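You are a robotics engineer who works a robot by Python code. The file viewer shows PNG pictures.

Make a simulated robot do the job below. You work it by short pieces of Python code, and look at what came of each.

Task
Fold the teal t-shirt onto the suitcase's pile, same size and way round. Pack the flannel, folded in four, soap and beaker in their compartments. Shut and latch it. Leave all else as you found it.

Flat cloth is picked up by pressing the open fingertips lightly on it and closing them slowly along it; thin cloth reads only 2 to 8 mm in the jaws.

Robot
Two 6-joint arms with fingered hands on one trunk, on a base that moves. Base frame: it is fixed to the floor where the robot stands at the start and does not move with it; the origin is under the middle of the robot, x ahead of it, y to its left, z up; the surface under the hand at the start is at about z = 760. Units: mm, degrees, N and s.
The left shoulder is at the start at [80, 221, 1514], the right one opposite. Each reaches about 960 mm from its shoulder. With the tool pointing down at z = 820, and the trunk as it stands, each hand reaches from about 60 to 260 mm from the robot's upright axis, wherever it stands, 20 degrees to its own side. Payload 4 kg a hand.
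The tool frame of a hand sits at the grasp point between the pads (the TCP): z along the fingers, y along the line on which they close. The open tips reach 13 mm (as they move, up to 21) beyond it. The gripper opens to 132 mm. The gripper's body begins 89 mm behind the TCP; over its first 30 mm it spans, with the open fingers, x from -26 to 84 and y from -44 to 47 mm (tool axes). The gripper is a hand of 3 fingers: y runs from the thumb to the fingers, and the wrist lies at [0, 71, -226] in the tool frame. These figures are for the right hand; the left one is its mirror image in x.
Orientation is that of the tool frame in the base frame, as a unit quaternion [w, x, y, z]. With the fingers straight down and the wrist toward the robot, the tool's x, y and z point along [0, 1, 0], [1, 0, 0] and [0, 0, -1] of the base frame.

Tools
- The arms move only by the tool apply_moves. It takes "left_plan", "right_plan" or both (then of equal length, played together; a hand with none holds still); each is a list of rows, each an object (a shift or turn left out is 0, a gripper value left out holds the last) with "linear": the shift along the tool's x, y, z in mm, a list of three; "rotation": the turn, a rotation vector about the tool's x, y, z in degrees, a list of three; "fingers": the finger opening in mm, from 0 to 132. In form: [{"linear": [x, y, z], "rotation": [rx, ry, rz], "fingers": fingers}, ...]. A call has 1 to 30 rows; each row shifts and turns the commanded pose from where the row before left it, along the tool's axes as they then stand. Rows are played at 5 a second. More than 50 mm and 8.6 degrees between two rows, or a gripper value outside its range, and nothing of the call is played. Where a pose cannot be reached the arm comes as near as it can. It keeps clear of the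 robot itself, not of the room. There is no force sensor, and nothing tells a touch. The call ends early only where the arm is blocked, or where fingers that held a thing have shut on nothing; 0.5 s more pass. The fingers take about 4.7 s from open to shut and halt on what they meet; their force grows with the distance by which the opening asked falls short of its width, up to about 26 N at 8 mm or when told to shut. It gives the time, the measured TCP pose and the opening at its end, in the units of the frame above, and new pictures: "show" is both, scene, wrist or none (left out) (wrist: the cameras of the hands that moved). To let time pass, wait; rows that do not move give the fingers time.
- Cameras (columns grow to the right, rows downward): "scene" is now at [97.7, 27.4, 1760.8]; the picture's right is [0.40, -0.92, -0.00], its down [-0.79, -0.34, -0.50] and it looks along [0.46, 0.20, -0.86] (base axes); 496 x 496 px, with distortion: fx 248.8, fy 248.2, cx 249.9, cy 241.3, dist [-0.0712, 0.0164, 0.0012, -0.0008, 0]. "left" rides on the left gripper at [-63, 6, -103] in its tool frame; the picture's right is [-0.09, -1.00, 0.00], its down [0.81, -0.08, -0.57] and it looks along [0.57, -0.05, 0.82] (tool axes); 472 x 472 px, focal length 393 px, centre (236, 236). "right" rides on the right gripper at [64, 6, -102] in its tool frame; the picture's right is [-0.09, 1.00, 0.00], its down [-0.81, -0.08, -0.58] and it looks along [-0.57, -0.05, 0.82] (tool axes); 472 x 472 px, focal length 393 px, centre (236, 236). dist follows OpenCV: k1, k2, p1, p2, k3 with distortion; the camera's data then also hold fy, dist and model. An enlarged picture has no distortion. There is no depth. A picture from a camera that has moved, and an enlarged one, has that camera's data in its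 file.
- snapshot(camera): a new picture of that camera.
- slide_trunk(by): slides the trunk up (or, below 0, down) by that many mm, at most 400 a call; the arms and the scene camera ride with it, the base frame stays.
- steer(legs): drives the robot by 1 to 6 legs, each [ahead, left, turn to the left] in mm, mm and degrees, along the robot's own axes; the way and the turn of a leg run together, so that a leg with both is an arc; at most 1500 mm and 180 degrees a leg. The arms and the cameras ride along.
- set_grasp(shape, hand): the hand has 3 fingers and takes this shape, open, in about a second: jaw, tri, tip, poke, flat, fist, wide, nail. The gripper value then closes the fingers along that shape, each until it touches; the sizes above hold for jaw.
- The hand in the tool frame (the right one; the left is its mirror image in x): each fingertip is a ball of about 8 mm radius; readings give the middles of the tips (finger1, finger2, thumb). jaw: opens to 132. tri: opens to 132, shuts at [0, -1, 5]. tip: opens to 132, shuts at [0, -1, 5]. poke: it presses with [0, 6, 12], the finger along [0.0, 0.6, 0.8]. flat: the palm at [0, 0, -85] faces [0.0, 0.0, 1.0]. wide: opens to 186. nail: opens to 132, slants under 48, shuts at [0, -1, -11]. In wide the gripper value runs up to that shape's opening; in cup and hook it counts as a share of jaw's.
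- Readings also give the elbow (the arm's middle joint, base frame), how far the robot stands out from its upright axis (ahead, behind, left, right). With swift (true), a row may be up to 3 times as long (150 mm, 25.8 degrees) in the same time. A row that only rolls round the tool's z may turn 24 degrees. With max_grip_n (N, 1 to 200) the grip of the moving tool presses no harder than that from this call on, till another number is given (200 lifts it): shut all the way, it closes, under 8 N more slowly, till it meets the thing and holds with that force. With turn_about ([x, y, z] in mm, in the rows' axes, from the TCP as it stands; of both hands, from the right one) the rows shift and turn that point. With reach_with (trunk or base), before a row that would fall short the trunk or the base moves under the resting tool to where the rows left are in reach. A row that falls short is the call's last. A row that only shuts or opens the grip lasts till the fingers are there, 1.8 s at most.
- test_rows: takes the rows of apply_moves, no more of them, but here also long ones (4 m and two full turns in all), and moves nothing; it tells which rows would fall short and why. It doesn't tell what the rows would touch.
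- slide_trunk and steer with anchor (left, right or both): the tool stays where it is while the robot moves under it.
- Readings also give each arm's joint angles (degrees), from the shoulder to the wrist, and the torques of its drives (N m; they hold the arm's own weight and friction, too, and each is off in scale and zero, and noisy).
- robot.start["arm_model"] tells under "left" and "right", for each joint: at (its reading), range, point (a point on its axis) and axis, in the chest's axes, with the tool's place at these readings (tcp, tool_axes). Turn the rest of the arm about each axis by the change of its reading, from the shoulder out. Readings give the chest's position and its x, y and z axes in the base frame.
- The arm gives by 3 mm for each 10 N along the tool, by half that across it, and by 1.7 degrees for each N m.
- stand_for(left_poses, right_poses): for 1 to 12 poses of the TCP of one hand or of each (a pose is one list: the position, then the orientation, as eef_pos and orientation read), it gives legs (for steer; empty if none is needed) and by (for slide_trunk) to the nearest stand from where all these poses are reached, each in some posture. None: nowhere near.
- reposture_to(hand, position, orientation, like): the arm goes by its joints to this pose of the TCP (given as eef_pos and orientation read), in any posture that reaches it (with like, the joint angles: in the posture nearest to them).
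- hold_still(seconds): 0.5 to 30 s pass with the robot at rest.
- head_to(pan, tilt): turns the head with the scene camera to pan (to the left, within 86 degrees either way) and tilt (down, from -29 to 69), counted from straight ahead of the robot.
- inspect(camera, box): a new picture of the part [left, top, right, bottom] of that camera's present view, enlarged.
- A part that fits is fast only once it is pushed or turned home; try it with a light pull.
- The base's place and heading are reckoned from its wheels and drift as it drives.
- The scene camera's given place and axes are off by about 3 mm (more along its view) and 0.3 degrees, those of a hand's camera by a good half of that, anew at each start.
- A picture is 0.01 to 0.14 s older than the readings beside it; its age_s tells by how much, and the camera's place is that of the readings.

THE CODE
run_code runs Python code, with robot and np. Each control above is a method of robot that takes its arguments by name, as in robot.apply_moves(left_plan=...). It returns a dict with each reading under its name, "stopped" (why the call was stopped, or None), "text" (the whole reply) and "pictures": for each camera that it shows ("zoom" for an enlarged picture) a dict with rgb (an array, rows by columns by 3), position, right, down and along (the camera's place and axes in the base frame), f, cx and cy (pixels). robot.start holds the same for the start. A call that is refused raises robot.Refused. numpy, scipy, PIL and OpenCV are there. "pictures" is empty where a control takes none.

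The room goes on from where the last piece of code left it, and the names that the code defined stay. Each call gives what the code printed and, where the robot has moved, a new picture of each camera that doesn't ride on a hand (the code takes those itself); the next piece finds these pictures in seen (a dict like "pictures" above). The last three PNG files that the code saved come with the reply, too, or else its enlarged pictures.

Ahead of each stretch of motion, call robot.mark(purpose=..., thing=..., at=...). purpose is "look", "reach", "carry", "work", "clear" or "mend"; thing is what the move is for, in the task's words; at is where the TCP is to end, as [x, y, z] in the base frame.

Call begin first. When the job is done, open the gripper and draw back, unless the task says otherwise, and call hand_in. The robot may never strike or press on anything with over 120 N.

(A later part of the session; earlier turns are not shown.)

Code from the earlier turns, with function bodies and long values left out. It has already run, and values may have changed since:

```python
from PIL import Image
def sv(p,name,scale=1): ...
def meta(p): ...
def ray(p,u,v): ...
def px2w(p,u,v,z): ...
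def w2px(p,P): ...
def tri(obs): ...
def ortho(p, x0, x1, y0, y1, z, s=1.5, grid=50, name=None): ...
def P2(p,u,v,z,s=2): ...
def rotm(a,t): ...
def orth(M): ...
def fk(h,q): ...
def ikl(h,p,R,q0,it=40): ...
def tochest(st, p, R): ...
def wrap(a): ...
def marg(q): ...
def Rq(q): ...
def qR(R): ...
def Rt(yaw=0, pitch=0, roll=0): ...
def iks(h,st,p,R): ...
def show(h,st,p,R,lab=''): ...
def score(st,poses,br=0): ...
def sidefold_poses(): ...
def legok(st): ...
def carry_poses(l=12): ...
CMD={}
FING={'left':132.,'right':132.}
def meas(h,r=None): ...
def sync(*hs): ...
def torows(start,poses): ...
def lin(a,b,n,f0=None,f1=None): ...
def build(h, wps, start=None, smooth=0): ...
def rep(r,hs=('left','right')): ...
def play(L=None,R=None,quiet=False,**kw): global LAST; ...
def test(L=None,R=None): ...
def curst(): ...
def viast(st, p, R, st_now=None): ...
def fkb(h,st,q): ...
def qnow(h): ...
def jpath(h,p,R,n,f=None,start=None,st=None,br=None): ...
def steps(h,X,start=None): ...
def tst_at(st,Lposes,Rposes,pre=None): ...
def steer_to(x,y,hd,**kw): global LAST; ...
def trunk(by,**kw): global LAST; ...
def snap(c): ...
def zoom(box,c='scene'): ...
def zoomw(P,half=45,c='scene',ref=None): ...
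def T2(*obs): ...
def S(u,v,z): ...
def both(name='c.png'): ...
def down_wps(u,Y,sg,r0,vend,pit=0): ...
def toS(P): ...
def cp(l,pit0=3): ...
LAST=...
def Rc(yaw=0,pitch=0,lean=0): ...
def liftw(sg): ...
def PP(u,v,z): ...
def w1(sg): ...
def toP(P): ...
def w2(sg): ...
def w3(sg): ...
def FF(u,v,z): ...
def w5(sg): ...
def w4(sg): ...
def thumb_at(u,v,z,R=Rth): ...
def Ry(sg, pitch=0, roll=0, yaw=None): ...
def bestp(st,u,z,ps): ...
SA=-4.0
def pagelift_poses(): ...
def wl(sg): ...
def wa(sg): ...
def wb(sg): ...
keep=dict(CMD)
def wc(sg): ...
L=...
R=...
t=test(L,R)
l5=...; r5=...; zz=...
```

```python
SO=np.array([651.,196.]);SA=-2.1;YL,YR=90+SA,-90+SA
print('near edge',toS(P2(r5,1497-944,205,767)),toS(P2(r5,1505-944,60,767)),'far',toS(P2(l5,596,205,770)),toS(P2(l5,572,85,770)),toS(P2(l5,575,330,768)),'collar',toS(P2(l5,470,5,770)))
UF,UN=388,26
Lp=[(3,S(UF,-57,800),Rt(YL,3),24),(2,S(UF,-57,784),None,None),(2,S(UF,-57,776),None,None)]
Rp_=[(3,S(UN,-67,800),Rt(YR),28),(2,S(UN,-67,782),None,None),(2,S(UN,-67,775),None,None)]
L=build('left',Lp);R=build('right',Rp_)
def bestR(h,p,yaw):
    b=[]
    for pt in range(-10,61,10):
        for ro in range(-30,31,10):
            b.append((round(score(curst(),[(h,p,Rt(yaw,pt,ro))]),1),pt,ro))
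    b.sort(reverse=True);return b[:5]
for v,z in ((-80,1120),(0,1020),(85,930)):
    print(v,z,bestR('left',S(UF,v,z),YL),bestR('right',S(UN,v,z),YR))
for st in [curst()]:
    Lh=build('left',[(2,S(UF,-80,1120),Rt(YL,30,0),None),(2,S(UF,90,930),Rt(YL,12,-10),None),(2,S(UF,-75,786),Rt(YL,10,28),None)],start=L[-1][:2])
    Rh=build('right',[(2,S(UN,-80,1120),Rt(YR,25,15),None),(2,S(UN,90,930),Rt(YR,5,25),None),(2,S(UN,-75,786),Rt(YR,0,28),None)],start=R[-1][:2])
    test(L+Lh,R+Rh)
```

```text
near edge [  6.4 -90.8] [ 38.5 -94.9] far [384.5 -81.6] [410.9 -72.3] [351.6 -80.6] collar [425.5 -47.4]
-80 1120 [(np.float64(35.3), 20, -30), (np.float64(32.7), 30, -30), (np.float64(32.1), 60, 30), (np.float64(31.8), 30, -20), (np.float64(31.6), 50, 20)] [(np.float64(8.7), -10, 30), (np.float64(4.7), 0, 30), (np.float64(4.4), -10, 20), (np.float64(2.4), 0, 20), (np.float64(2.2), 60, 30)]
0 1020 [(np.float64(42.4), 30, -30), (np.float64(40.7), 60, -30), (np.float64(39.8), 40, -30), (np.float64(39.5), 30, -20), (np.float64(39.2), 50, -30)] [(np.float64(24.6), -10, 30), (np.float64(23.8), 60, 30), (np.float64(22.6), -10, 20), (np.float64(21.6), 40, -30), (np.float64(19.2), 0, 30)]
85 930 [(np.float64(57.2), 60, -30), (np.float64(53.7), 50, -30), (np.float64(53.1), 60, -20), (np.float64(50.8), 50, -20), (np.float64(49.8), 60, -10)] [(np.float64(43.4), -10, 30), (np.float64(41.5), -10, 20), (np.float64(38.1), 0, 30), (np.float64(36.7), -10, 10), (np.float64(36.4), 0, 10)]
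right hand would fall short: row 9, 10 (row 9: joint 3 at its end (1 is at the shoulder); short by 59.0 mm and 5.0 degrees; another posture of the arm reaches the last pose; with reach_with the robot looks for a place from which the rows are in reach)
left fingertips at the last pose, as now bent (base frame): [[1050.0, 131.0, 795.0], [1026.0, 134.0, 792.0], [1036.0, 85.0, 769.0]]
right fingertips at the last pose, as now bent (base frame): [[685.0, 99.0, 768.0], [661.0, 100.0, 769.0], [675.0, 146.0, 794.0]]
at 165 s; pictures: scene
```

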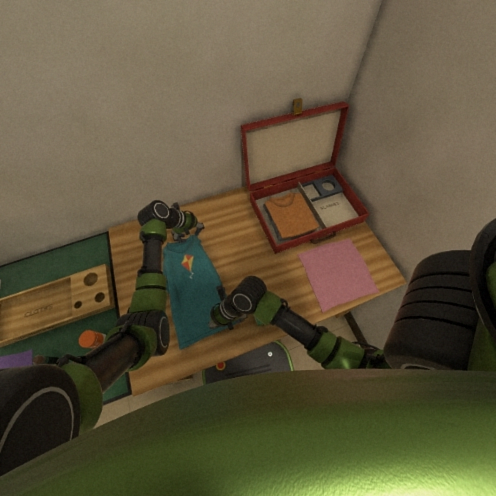

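```python
Lh=build('left',[(4,S(UF,-60,1120),Rt(YL,25,-10),None),(4,S(UF,108,930),Rt(YL,10,-15),None),(4,S(UF,-55,786),Rt(YL,10,28),None)],start=L[-1][:2])
Rh=build('right',[(4,S(UN,-60,1120),Rt(YR,-8,34),None),(4,S(UN,108,930),Rt(YR,-4,30),None),(4,S(UN,-55,786),Rt(YR,0,28),None)],start=R[-1][:2])
t=test(L+Lh,R+Rh)
if 'every row' in t['text']:
    robot.mark(purpose='mend',thing='teal t-shirt',at=list(S(UF,-57,776)))
    r=play(L,R)
    l5,r5=both()
```

```text
every row is in reach
left fingertips at the last pose, as now bent (base frame): [[1050.0, 151.0, 795.0], [1027.0, 154.0, 792.0], [1037.0, 105.0, 769.0]]
right fingertips at the last pose, as now bent (base frame): [[686.0, 119.0, 769.0], [662.0, 120.0, 769.0], [676.0, 166.0, 795.0]]
t 166.6 stopped None base [397.9, 165.9, -14.2] chest [399.8, 165.3, 1462.9]
  left [1036.3  125.2  776.3] err [-0.4  0.4  0.3] [-0.1  0.   0. ] w 25.1 tips [[-12.2, 20.4, 5.1], [12.2, 20.0, 4.5], [0.4, -20.7, 4.0]] q [-4.2, 28.6, 0.0, 42.1, 42.9, -62.6, 87.3] tq [0.45, 14.35, -0.74, 5.59, 0.4, -0.11, -0.12]
  right [674.2 128.7 776.7] err [-0.3  0.6  1.7] [0.2 0.1 0.2] w 27.6 tips [[12.0, 21.9, 5.0], [-12.1, 21.5, 4.6], [0.4, -21.3, 4.2]] q [-40.8, -14.0, 0.0, 95.6, 38.6, -65.3, 107.3] tq [0.56, 2.97, -0.06, 7.51, -0.04, 0.32, -0.06]
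at 167 s; pictures: scene, c.png
```

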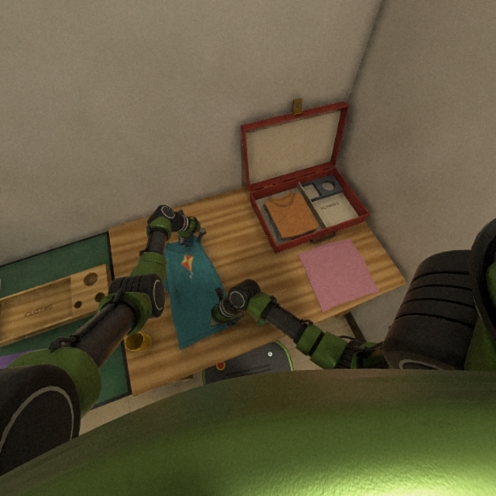

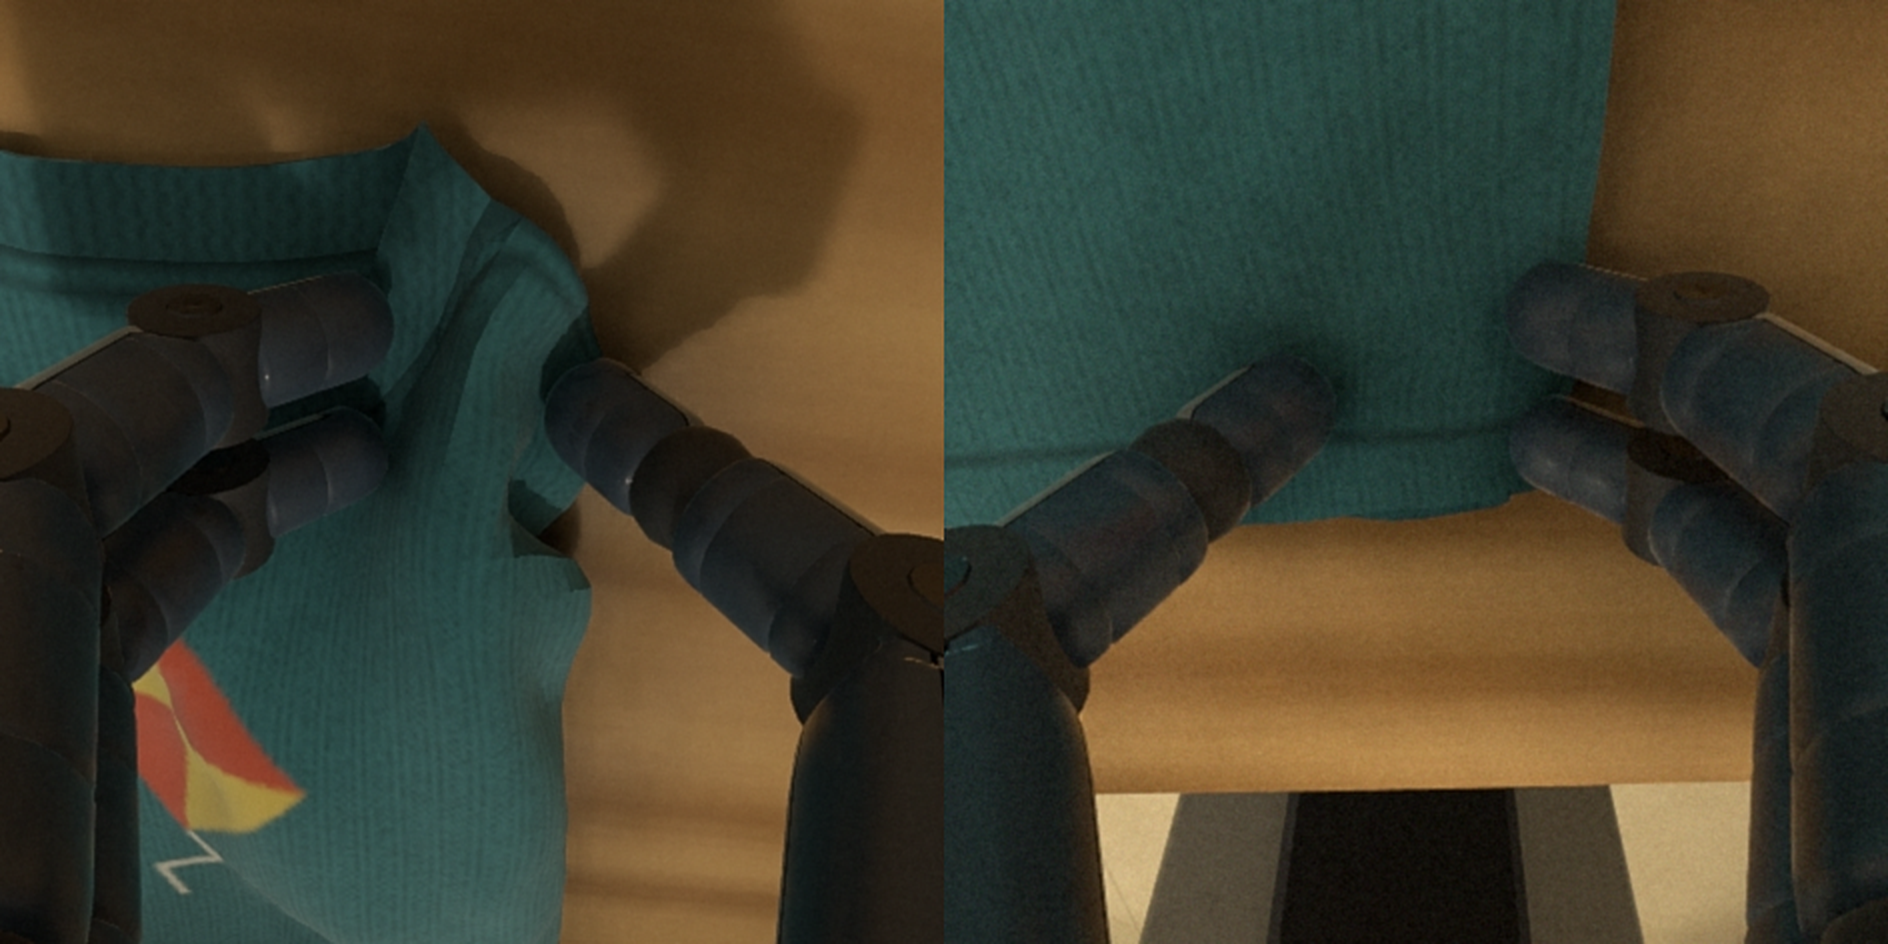

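```python
r=play(build('left',[(1,S(UF,-57,774),None,None),(6,S(UF,-49,773.5),None,0),(2,None,None,0)]),build('right',[(1,S(UN,-67,774.5),None,None),(6,S(UN,-57,774),None,0),(2,None,None,0)]))
l4,r4=both('b.png')
robot.mark(purpose='mend',thing='teal t-shirt',at=list(S(UF,-55,1122)))
L=build('left',[(2,S(UF+1,-45,800),None,None),(5,S(UF+3,0,930),Rt(YL,10,-5),None),(7,S(UF+3,-55,1122),Rt(YL,25,-10),None)],smooth=2)
R=build('right',[(2,S(UN-1,-52,800),None,None),(5,S(UN-2,-6,930),Rt(YR,-3,20),None),(7,S(UN-2,-60,1122),Rt(YR,-8,34),None)],smooth=2)
t=test(L,R)
if 'every row' in t['text'] and min(r['left_grip_width'],r['right_grip_width'])>6:
    r=play(L,R)
    l5,r5=both()
    zz=zoomw(S(200,-60,950),100);sv(zz,'a.png',2)
```

```text
t 169.2 stopped None base [398.0, 165.9, -14.2] chest [400.2, 164.9, 1462.8]
  left [1037.   132.6  773.6] err [ 0.1 -0.2  0.1] [-0.1  0.   0. ] w 15.6 tips [[-11.6, 9.7, 2.5], [13.1, 9.4, 1.8], [-0.4, -8.7, -0.3]] q [-3.4, 28.4, 0.0, 41.9, 43.1, -62.9, 86.4] tq [1.14, 13.64, -0.83, 5.45, 0.12, -0.07, -0.16]
  right [674.7 138.1 774.6] err [-0.2  0.   0.6] [-0.1  0.1  0. ] w 12.5 tips [[12.1, 10.2, 2.8], [-11.6, 10.4, 3.5], [0.4, -7.8, 0.3]] q [-42.8, -13.2, 0.0, 94.6, 37.8, -64.0, 109.1] tq [-0.98, 3.71, 0.11, 8.74, 0.73, 0.2, 0.18]
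every row is in reach
left fingertips at the last pose, as now bent (base frame): [[1052.0, 136.0, 1123.0], [1030.0, 135.0, 1113.0], [1039.0, 118.0, 1122.0]]
right fingertips at the last pose, as now bent (base frame): [[683.0, 130.0, 1111.0], [660.0, 128.0, 1115.0], [673.0, 141.0, 1125.0]]
t 172.5 stopped None base [398.0, 165.9, -14.2] chest [400.9, 165.3, 1462.7]
  left [1039.8  126.8 1121.4] err [ 0.1  0.1 -0.6] [-0.   0.   0.1] w 14.2 tips [[-11.9, 9.5, 3.2], [11.8, 9.1, 3.5], [-0.4, -8.7, -0.3]] q [-3.1, 17.8, 0.0, 113.2, 39.1, -89.5, 112.8] tq [0.86, 12.78, -0.69, 7.06, 0.37, 0.62, -0.21]
  right [ 672.2  134.9 1121.1] err [-0.6 -0.3 -0.9] [-0.2 -0.1 -0. ] w 10.3 tips [[11.7, 7.9, 3.3], [-12.3, 7.9, 3.3], [0.0, -5.6, -1.3]] q [-18.3, -8.0, 0.0, 136.3, 77.8, -100.4, 134.9] tq [-0.14, 5.19, -0.19, 9.6, 1.53, 0.41, 0.3]
at 174 s; pictures: scene, b.png, c.png, a.png
```

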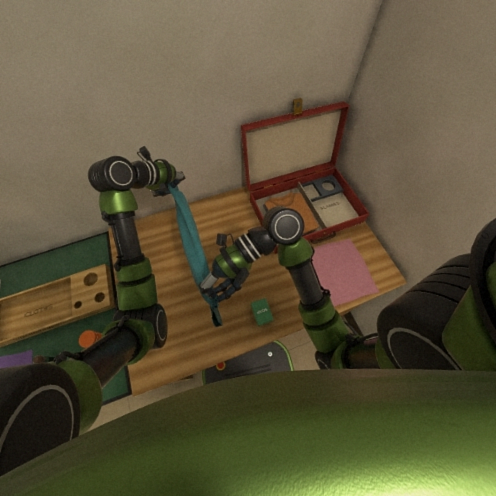

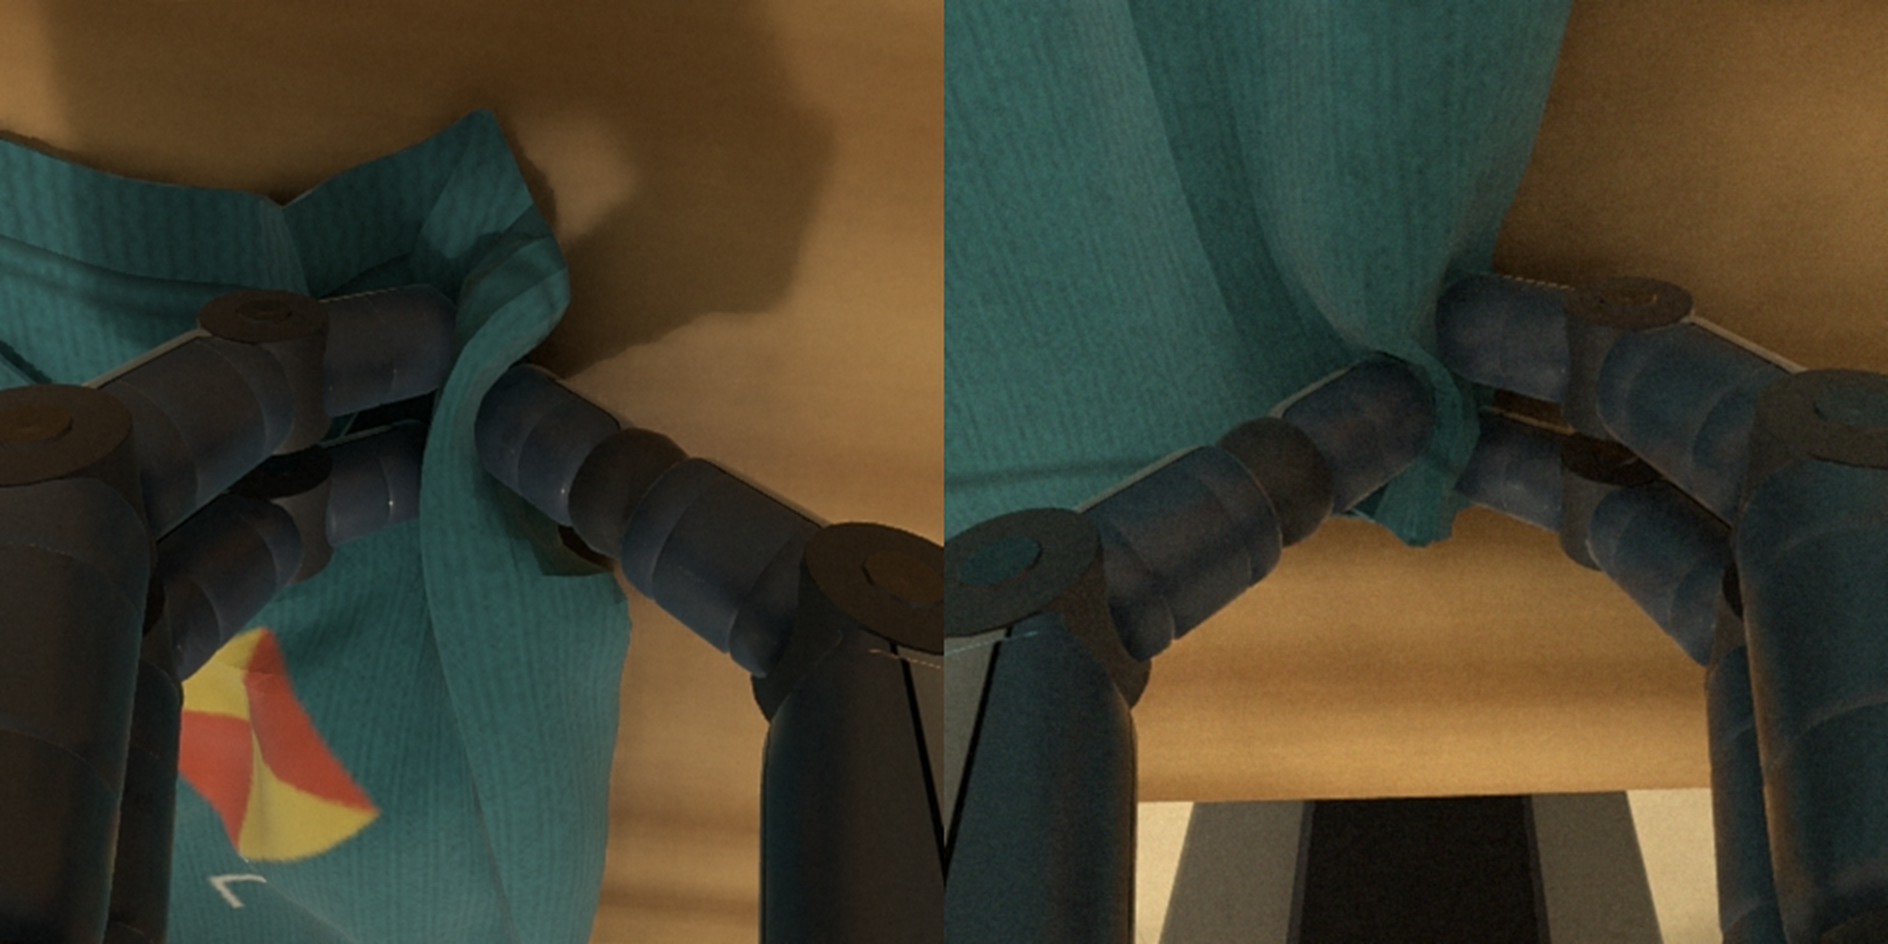

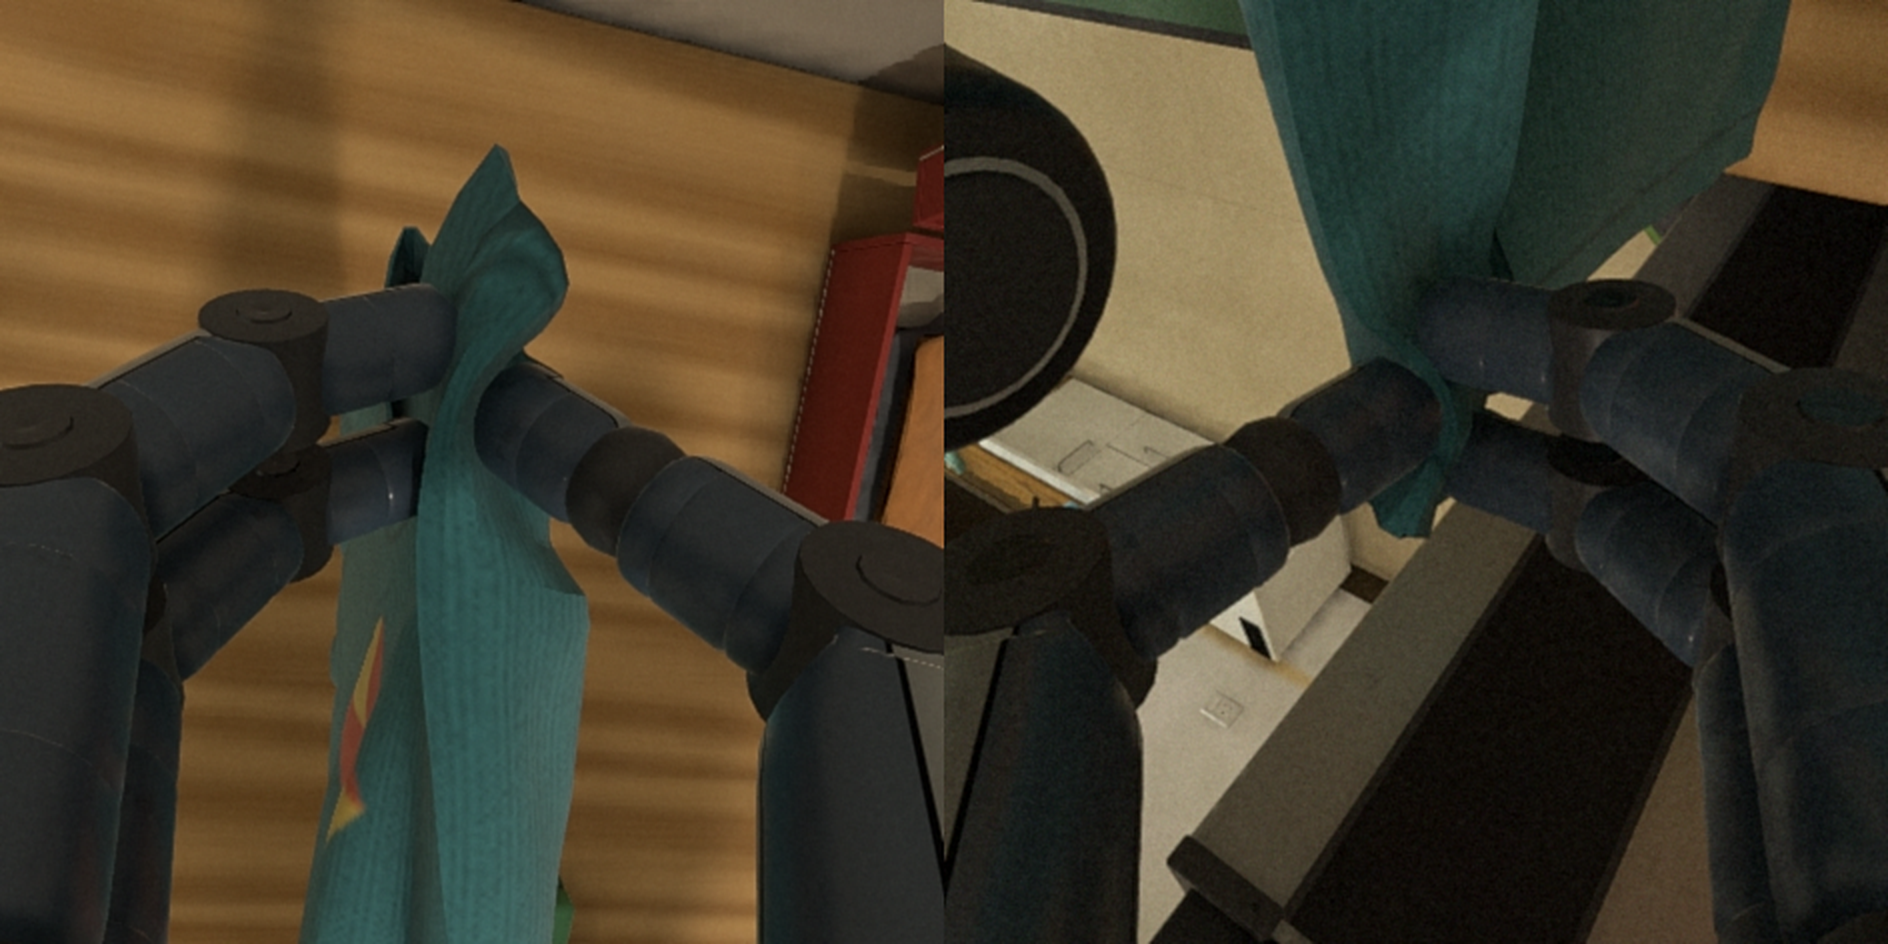

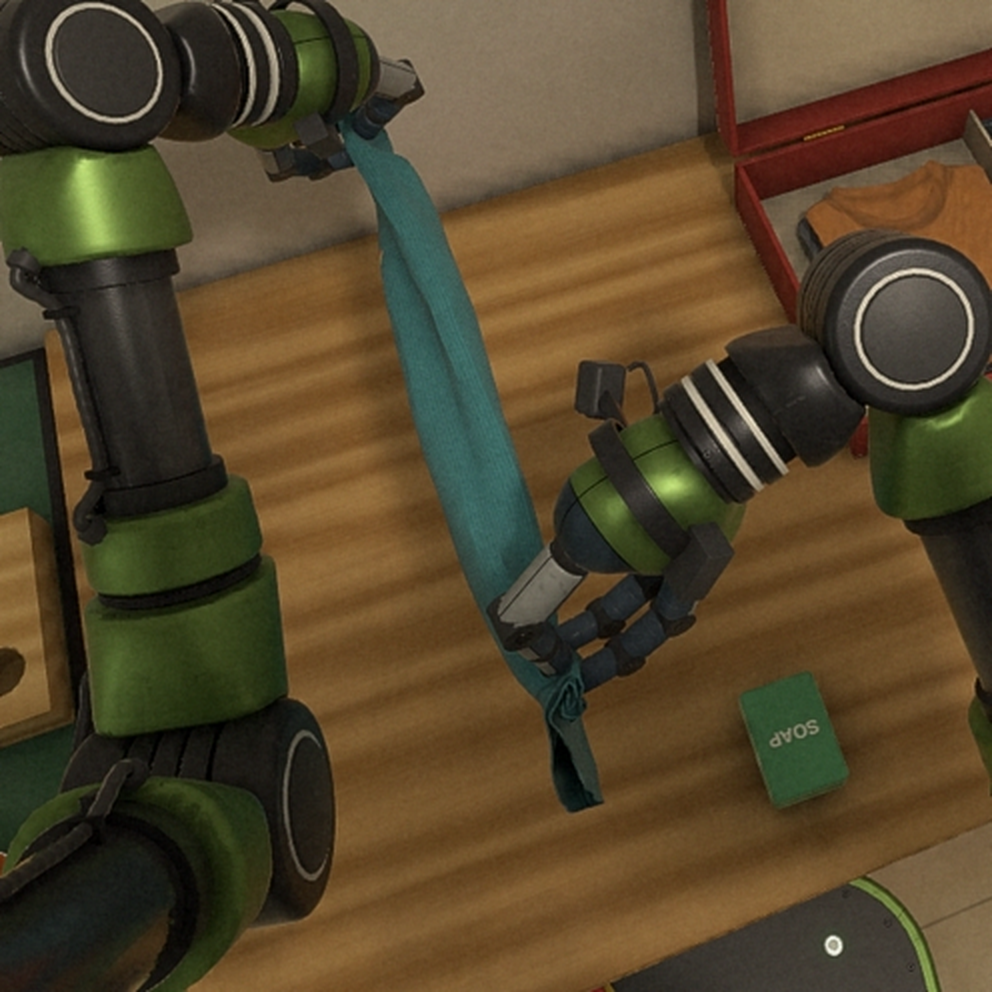

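```python
print(CMD,FING)
p=snap('scene')
```

```text
{'left': (array([1039.7,  126.7, 1122. ]), array([[-0.9,  0. ,  0.4],
       [-0. ,  1. , -0.2],
       [-0.4, -0.2, -0.9]])), 'right': (array([ 672.8,  135.2, 1122. ]), array([[ 1. , -0. , -0.1],
       [ 0. , -0.8,  0.6],
       [-0.1, -0.6, -0.8]]))} {'left': 0.0, 'right': 0.0}
at 176 s; pictures: none, as the robot has not moved
```

```python
p=snap('scene');sv(p,'s.png',2) if False else None
Image.fromarray(p['rgb']).resize((992,992),Image.LANCZOS).save('s.png')
a,b=both('c.png')
rep(LAST)
```

```text
t 172.5 stopped None base [398.0, 165.9, -14.2] chest [400.9, 165.3, 1462.7]
  left [1039.8  126.8 1121.4] err [ 0.1  0.1 -0.6] [-0.   0.   0.1] w 14.2 tips [[-11.9, 9.5, 3.2], [11.8, 9.1, 3.5], [-0.4, -8.7, -0.3]] q [-3.1, 17.8, 0.0, 113.2, 39.1, -89.5, 112.8] tq [0.86, 12.78, -0.69, 7.06, 0.37, 0.62, -0.21]
  right [ 672.2  134.9 1121.1] err [-0.6 -0.3 -0.9] [-0.2 -0.1 -0. ] w 10.3 tips [[11.7, 7.9, 3.3], [-12.3, 7.9, 3.3], [0.0, -5.6, -1.3]] q [-18.3, -8.0, 0.0, 136.3, 77.8, -100.4, 134.9] tq [-0.14, 5.19, -0.19, 9.6, 1.53, 0.41, 0.3]
at 176 s; pictures: s.png, c.png
```

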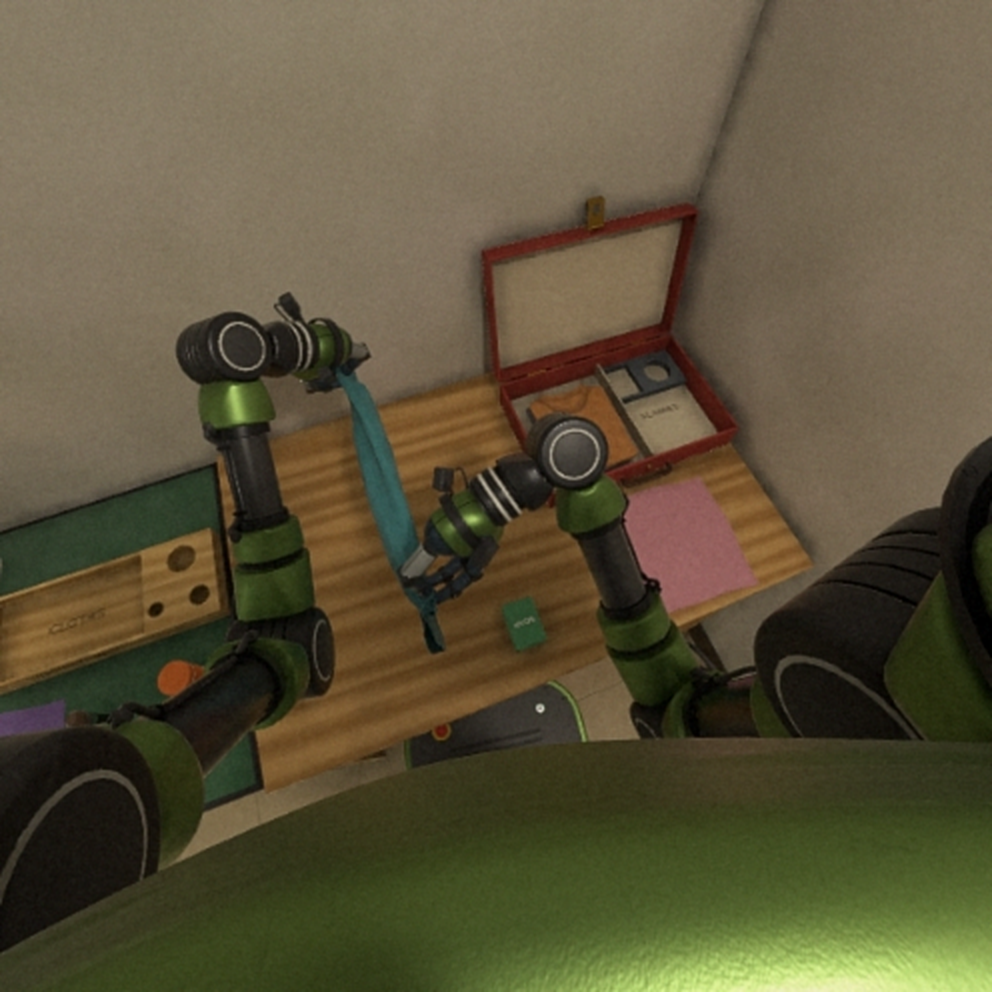

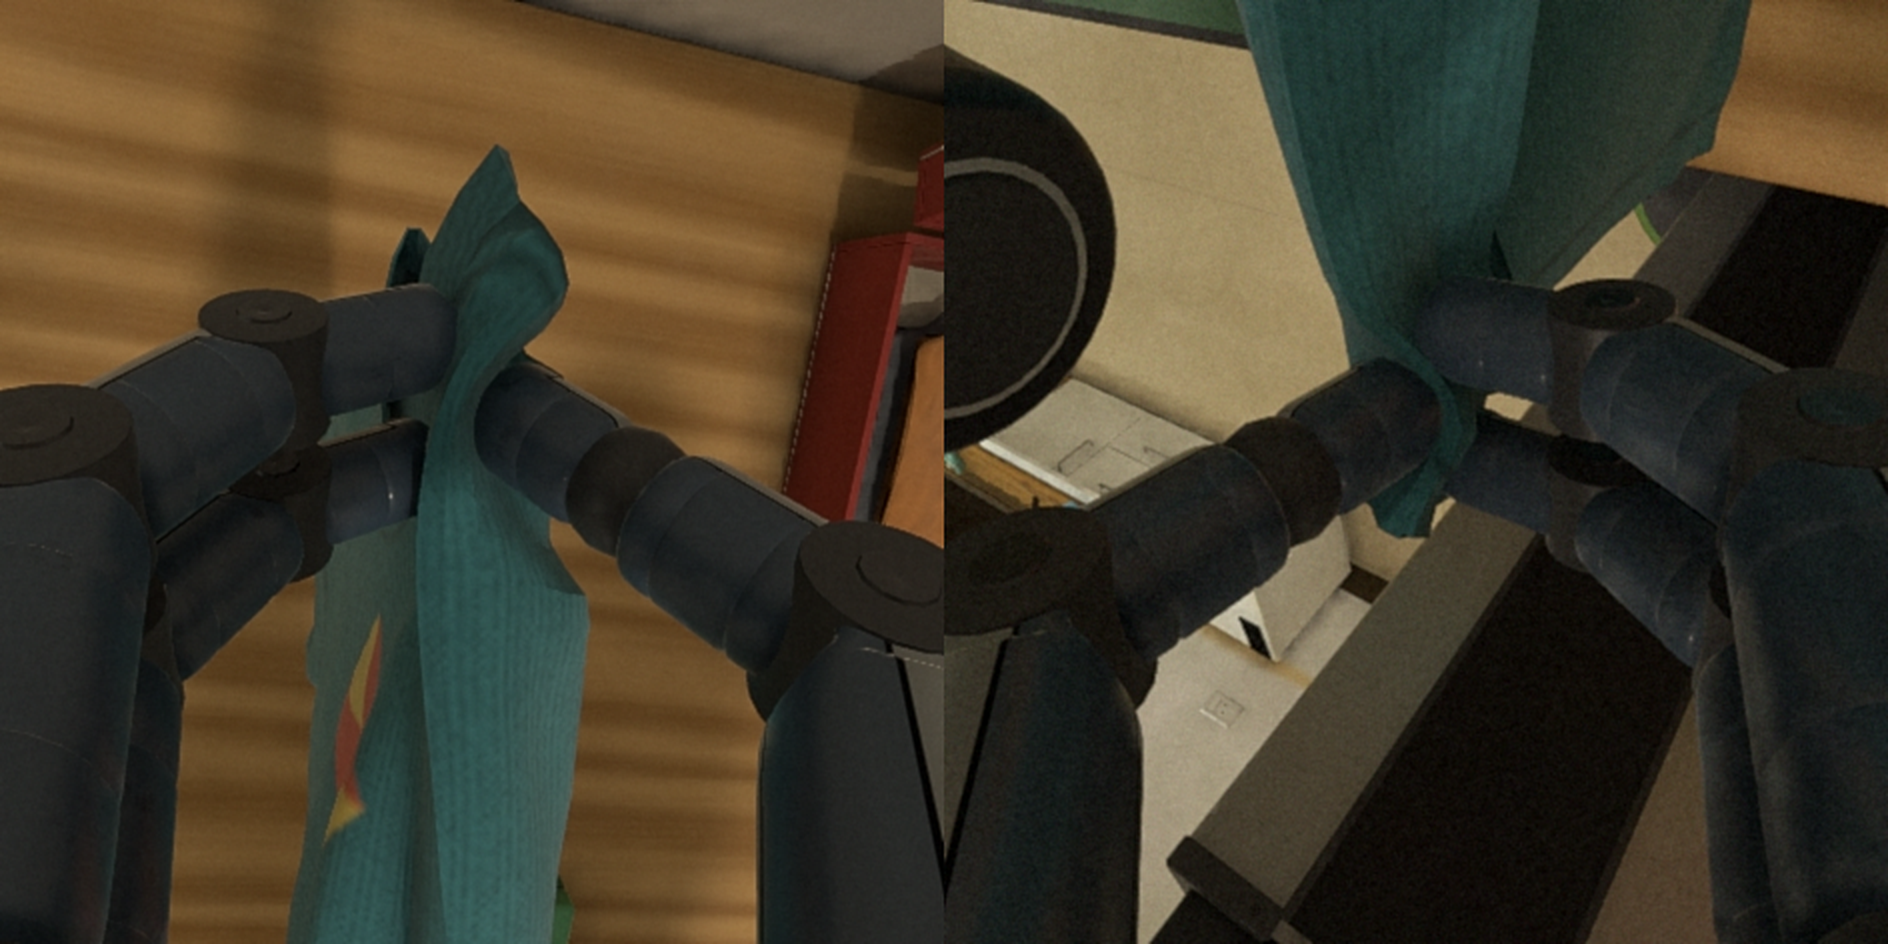

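```python
L=build('left',[(3,S(391,-64,1084),Rt(YL,23,-10),None),(3,S(391,-22,1052),Rt(YL,20,-11),None),(9,S(390,103,912),Rt(YL,10,-15),None)],smooth=1)
R=build('right',[(3,S(24,-66,1084),Rt(YR,-8,34),None),(3,S(24,-24,1052),Rt(YR,-7,33),None),(9,S(25,100,912),Rt(YR,-4,30),None)],smooth=1)
print(steps('left',L),steps('right',R))
st=curst()
for h,X in(('left',L),('right',R)):
    for i in (2,5,10,14): show(h,st,X[i][0],X[i][1],str(i))
r=test(L,R)
```

```text
(np.float64(20.9), np.float64(1.2)) (np.float64(20.8), np.float64(0.5))
2 left [ -3.  16. 109.  40. -87. 111.] m 28 alt m 24 elbow [ 668.  319. 1110.] wrist [ 954.  228. 1278.]
5 left [  2.  14. 106.  45. -88. 106.] m 27 alt m 27 elbow [ 659.  335. 1105.] wrist [ 966.  270. 1246.]
10 left [ 12.  13.  95.  52. -90.  94.] m 25 alt m 25 elbow [ 652.  358. 1102.] wrist [ 989.  348. 1171.]
14 left [ 20.  15.  82.  55. -92.  84.] m 23 alt m 23 elbow [ 666.  375. 1107.] wrist [1008.  410. 1109.]
2 right [ -17.  -11.  133.   77. -100.  128.] m 14 alt m 14 elbow [ 391.  -68. 1084.] wrist [ 702.  -51. 1231.]
5 right [-26. -13. 128.  72. -91. 124.] m 19 alt m 19 elbow [ 382.  -75. 1085.] wrist [ 699.  -11. 1200.]
10 right [-40. -12. 116.  66. -74. 117.] m 31 alt m 31 elbow [ 388.  -85. 1084.] wrist [ 696.   62. 1129.]
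14 right [-49.  -9. 103.  64. -61. 112.] m 44 alt m 44 elbow [ 411.  -77. 1083.] wrist [ 693.  120. 1071.]
every row is in reach
left fingertips at the last pose, as now bent (base frame): [[1057.0, 293.0, 908.0], [1033.0, 293.0, 904.0], [1044.0, 277.0, 913.0]]
right fingertips at the last pose, as now bent (base frame): [[691.0, 289.0, 904.0], [667.0, 289.0, 906.0], [680.0, 299.0, 915.0]]
at 176 s; pictures: scene
```

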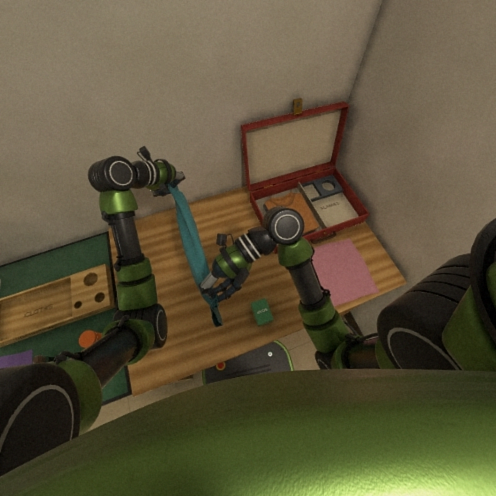

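```python
robot.mark(purpose='mend',thing='teal t-shirt',at=[float(v) for v in L[-1][0]])
r=play(L,R)
p=snap('scene')
z=zoomw(S(210,30,780),75,ref=p);sv(z,'z.png',2);zA=z
a,b=both('c.png')
ortho(z,600,1150,50,400,764,s=2,name='o.png');print(z['rgb'].shape)
```

```text
t 179.4 stopped None base [398.0, 165.9, -14.2] chest [400.7, 165.9, 1462.7]
  left [1044.   285.8  910.5] err [-0.5  1.2 -1.5] [-0.1  0.   0.2] w 14.2 tips [[-11.9, 9.5, 3.2], [11.8, 9.1, 3.5], [-0.4, -8.7, -0.3]] q [20.2, 15.1, 0.0, 80.9, 55.6, -91.9, 83.4] tq [0.62, 12.68, -0.78, 7.61, 0.77, 0.12, -0.12]
  right [679.3 295.1 910.7] err [-0.3  0.1 -1.3] [ 0.  -0.1 -0.2] w 10.3 tips [[11.7, 7.9, 3.3], [-12.3, 7.9, 3.3], [0.0, -5.6, -1.3]] q [-49.4, -8.2, 0.0, 102.1, 64.2, -60.2, 111.5] tq [-1.46, 7.08, -0.11, 11.33, 1.22, 0.33, 0.26]
(496, 496, 3)
at 180 s; pictures: scene, z.png, c.png, o.png
```

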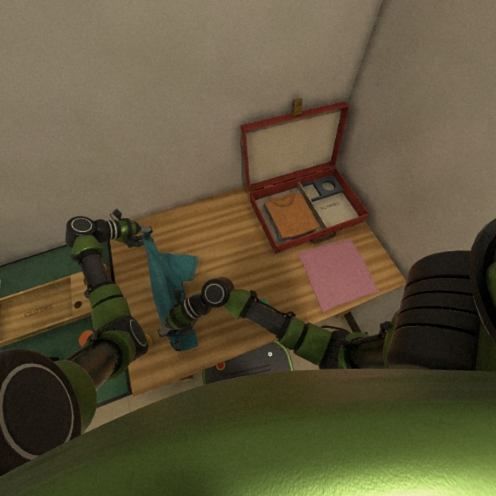

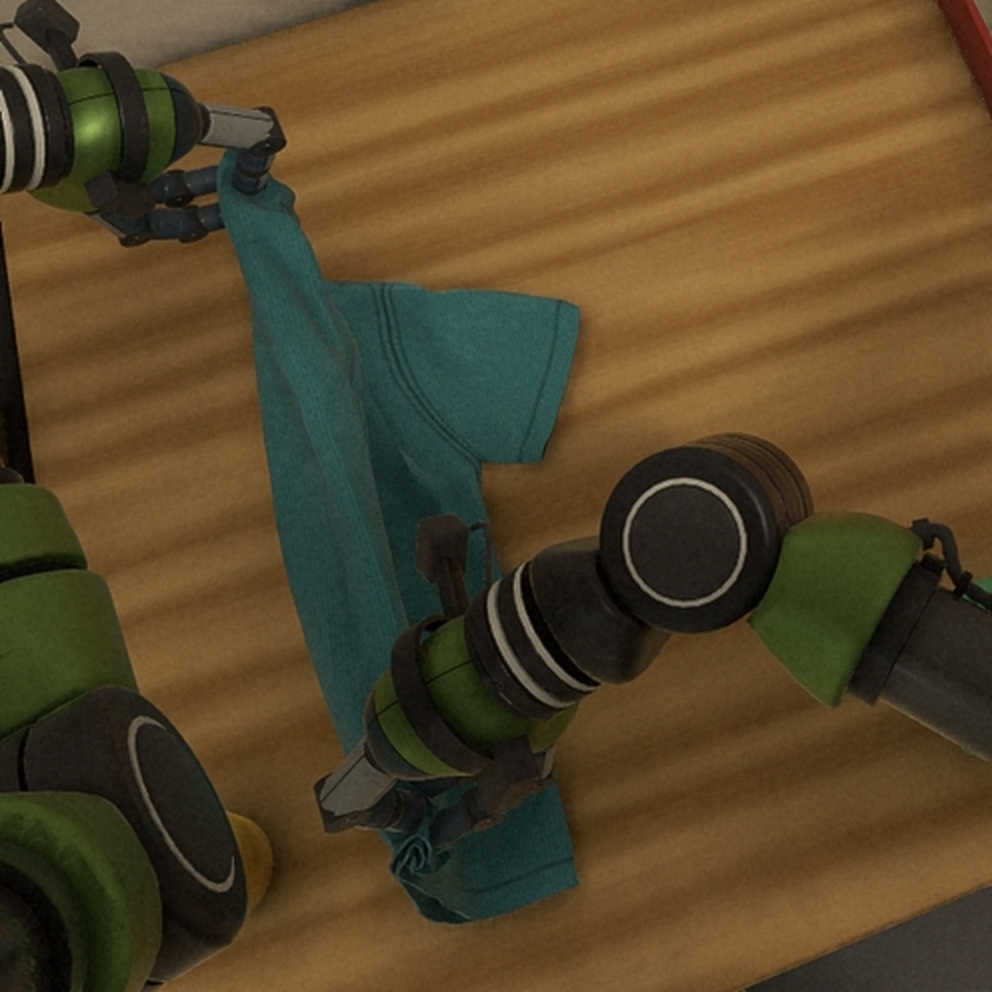

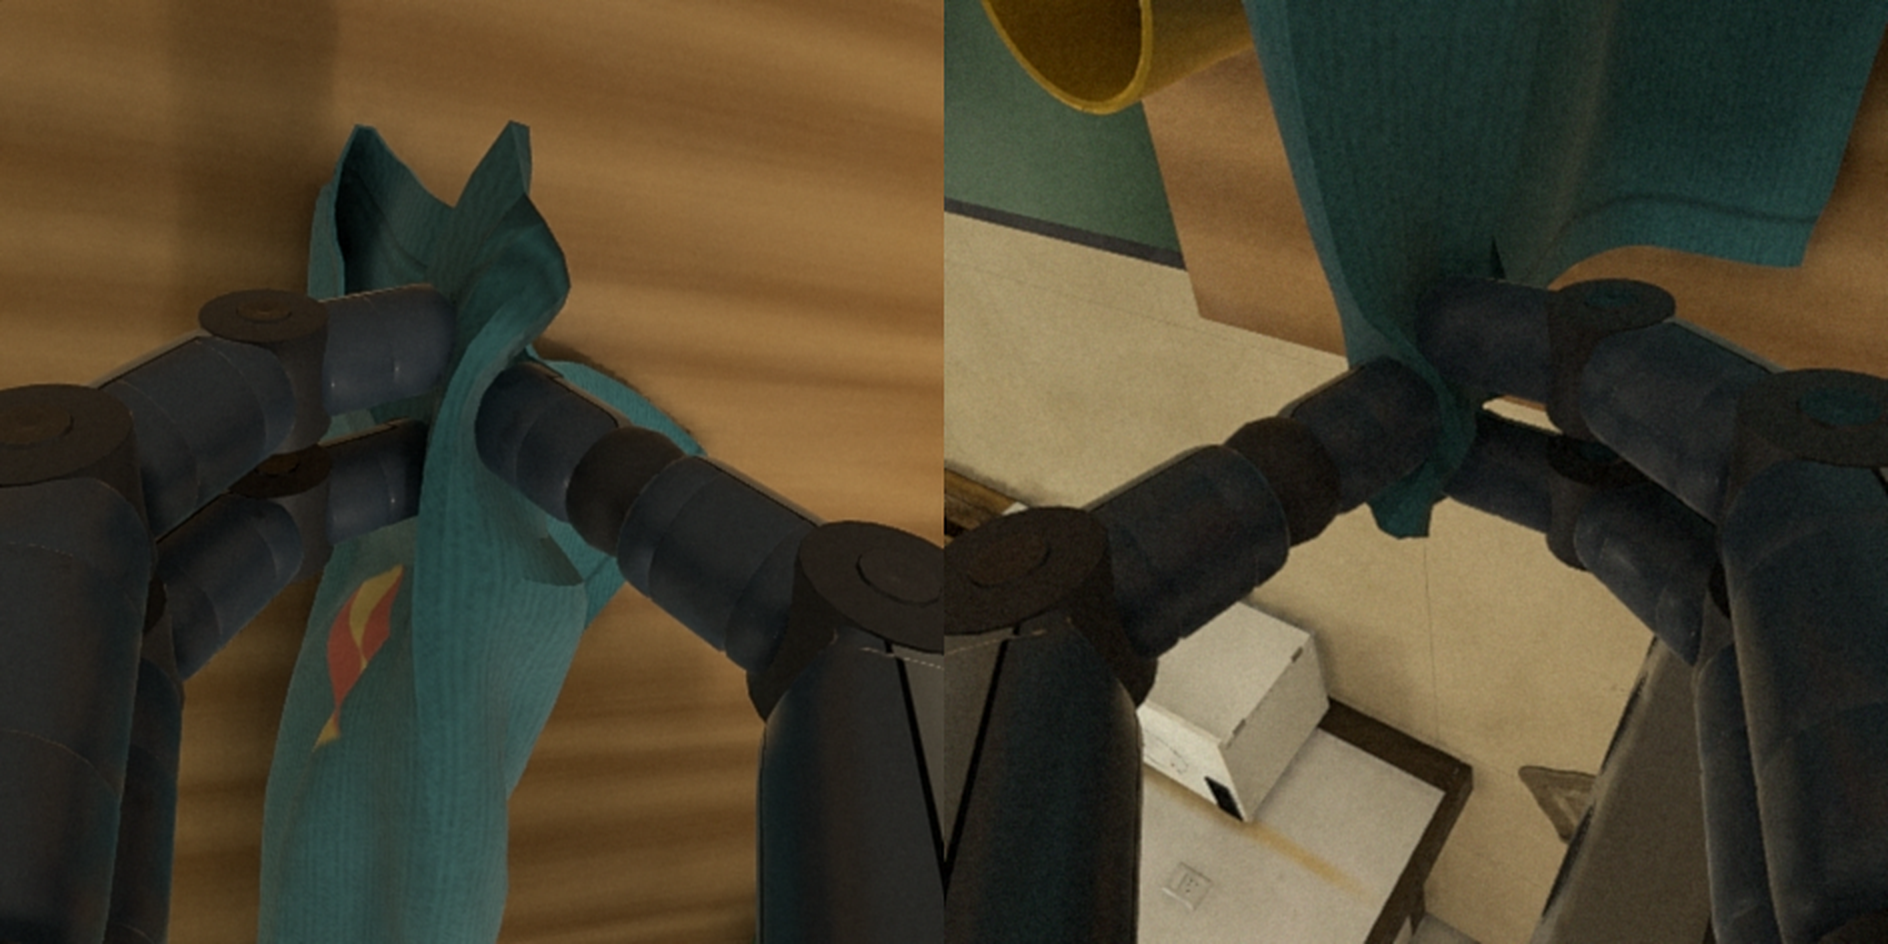

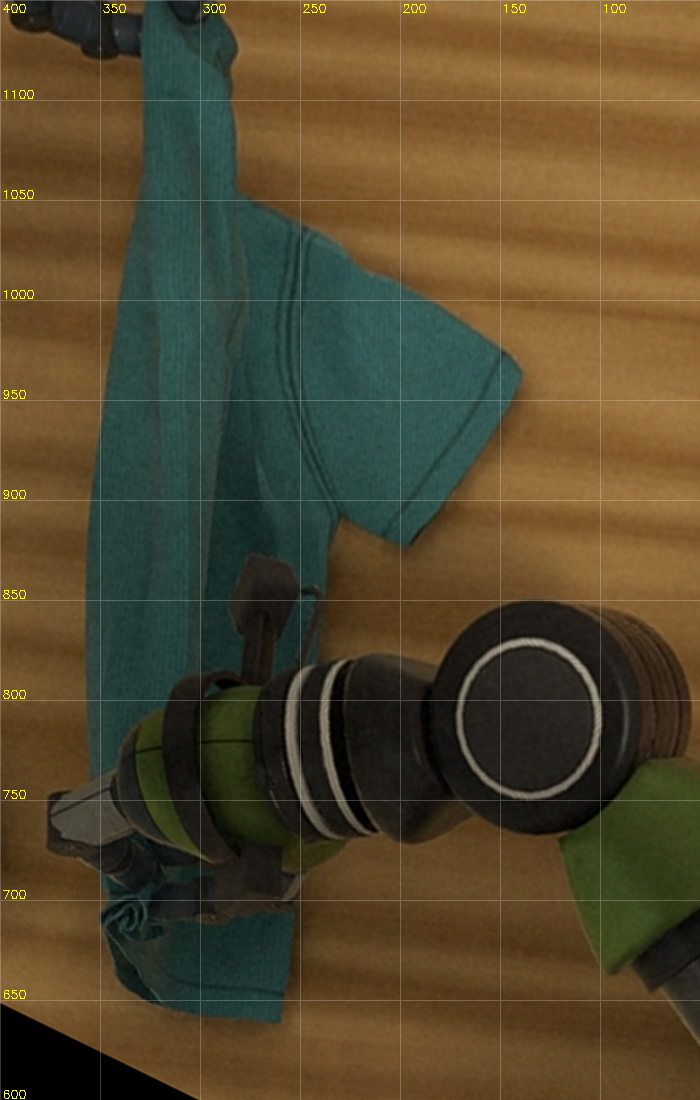

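```python
z1=zoomw(S(290,80,820),40,ref=p);sv(z1,'z1.png',2)
z2=zoomw(S(30,90,820),35,ref=p);sv(z2,'z2.png',2)
print(p['position'])
for uv in [(578,306),(481,462),(543,461),(578,884),(330,282)]:
    P=P2(zA,*uv,762);print(uv,P,toS(P))
```

```text
[ 488.   130.5 1707. ]
(578, 306) [965.5 138.6 762. ] [316.4 -45.9]
(481, 462) [892.3 229.6 762. ] [239.9  42.4]
(543, 461) [876.1 194.9 762. ] [225.    7.1]
(578, 884) [639.  260.2 762. ] [-14.3  63.7]
(330, 282) [1052.9  278.4  762. ] [398.6  97.1]
at 181 s; pictures: z1.png, z2.png
```

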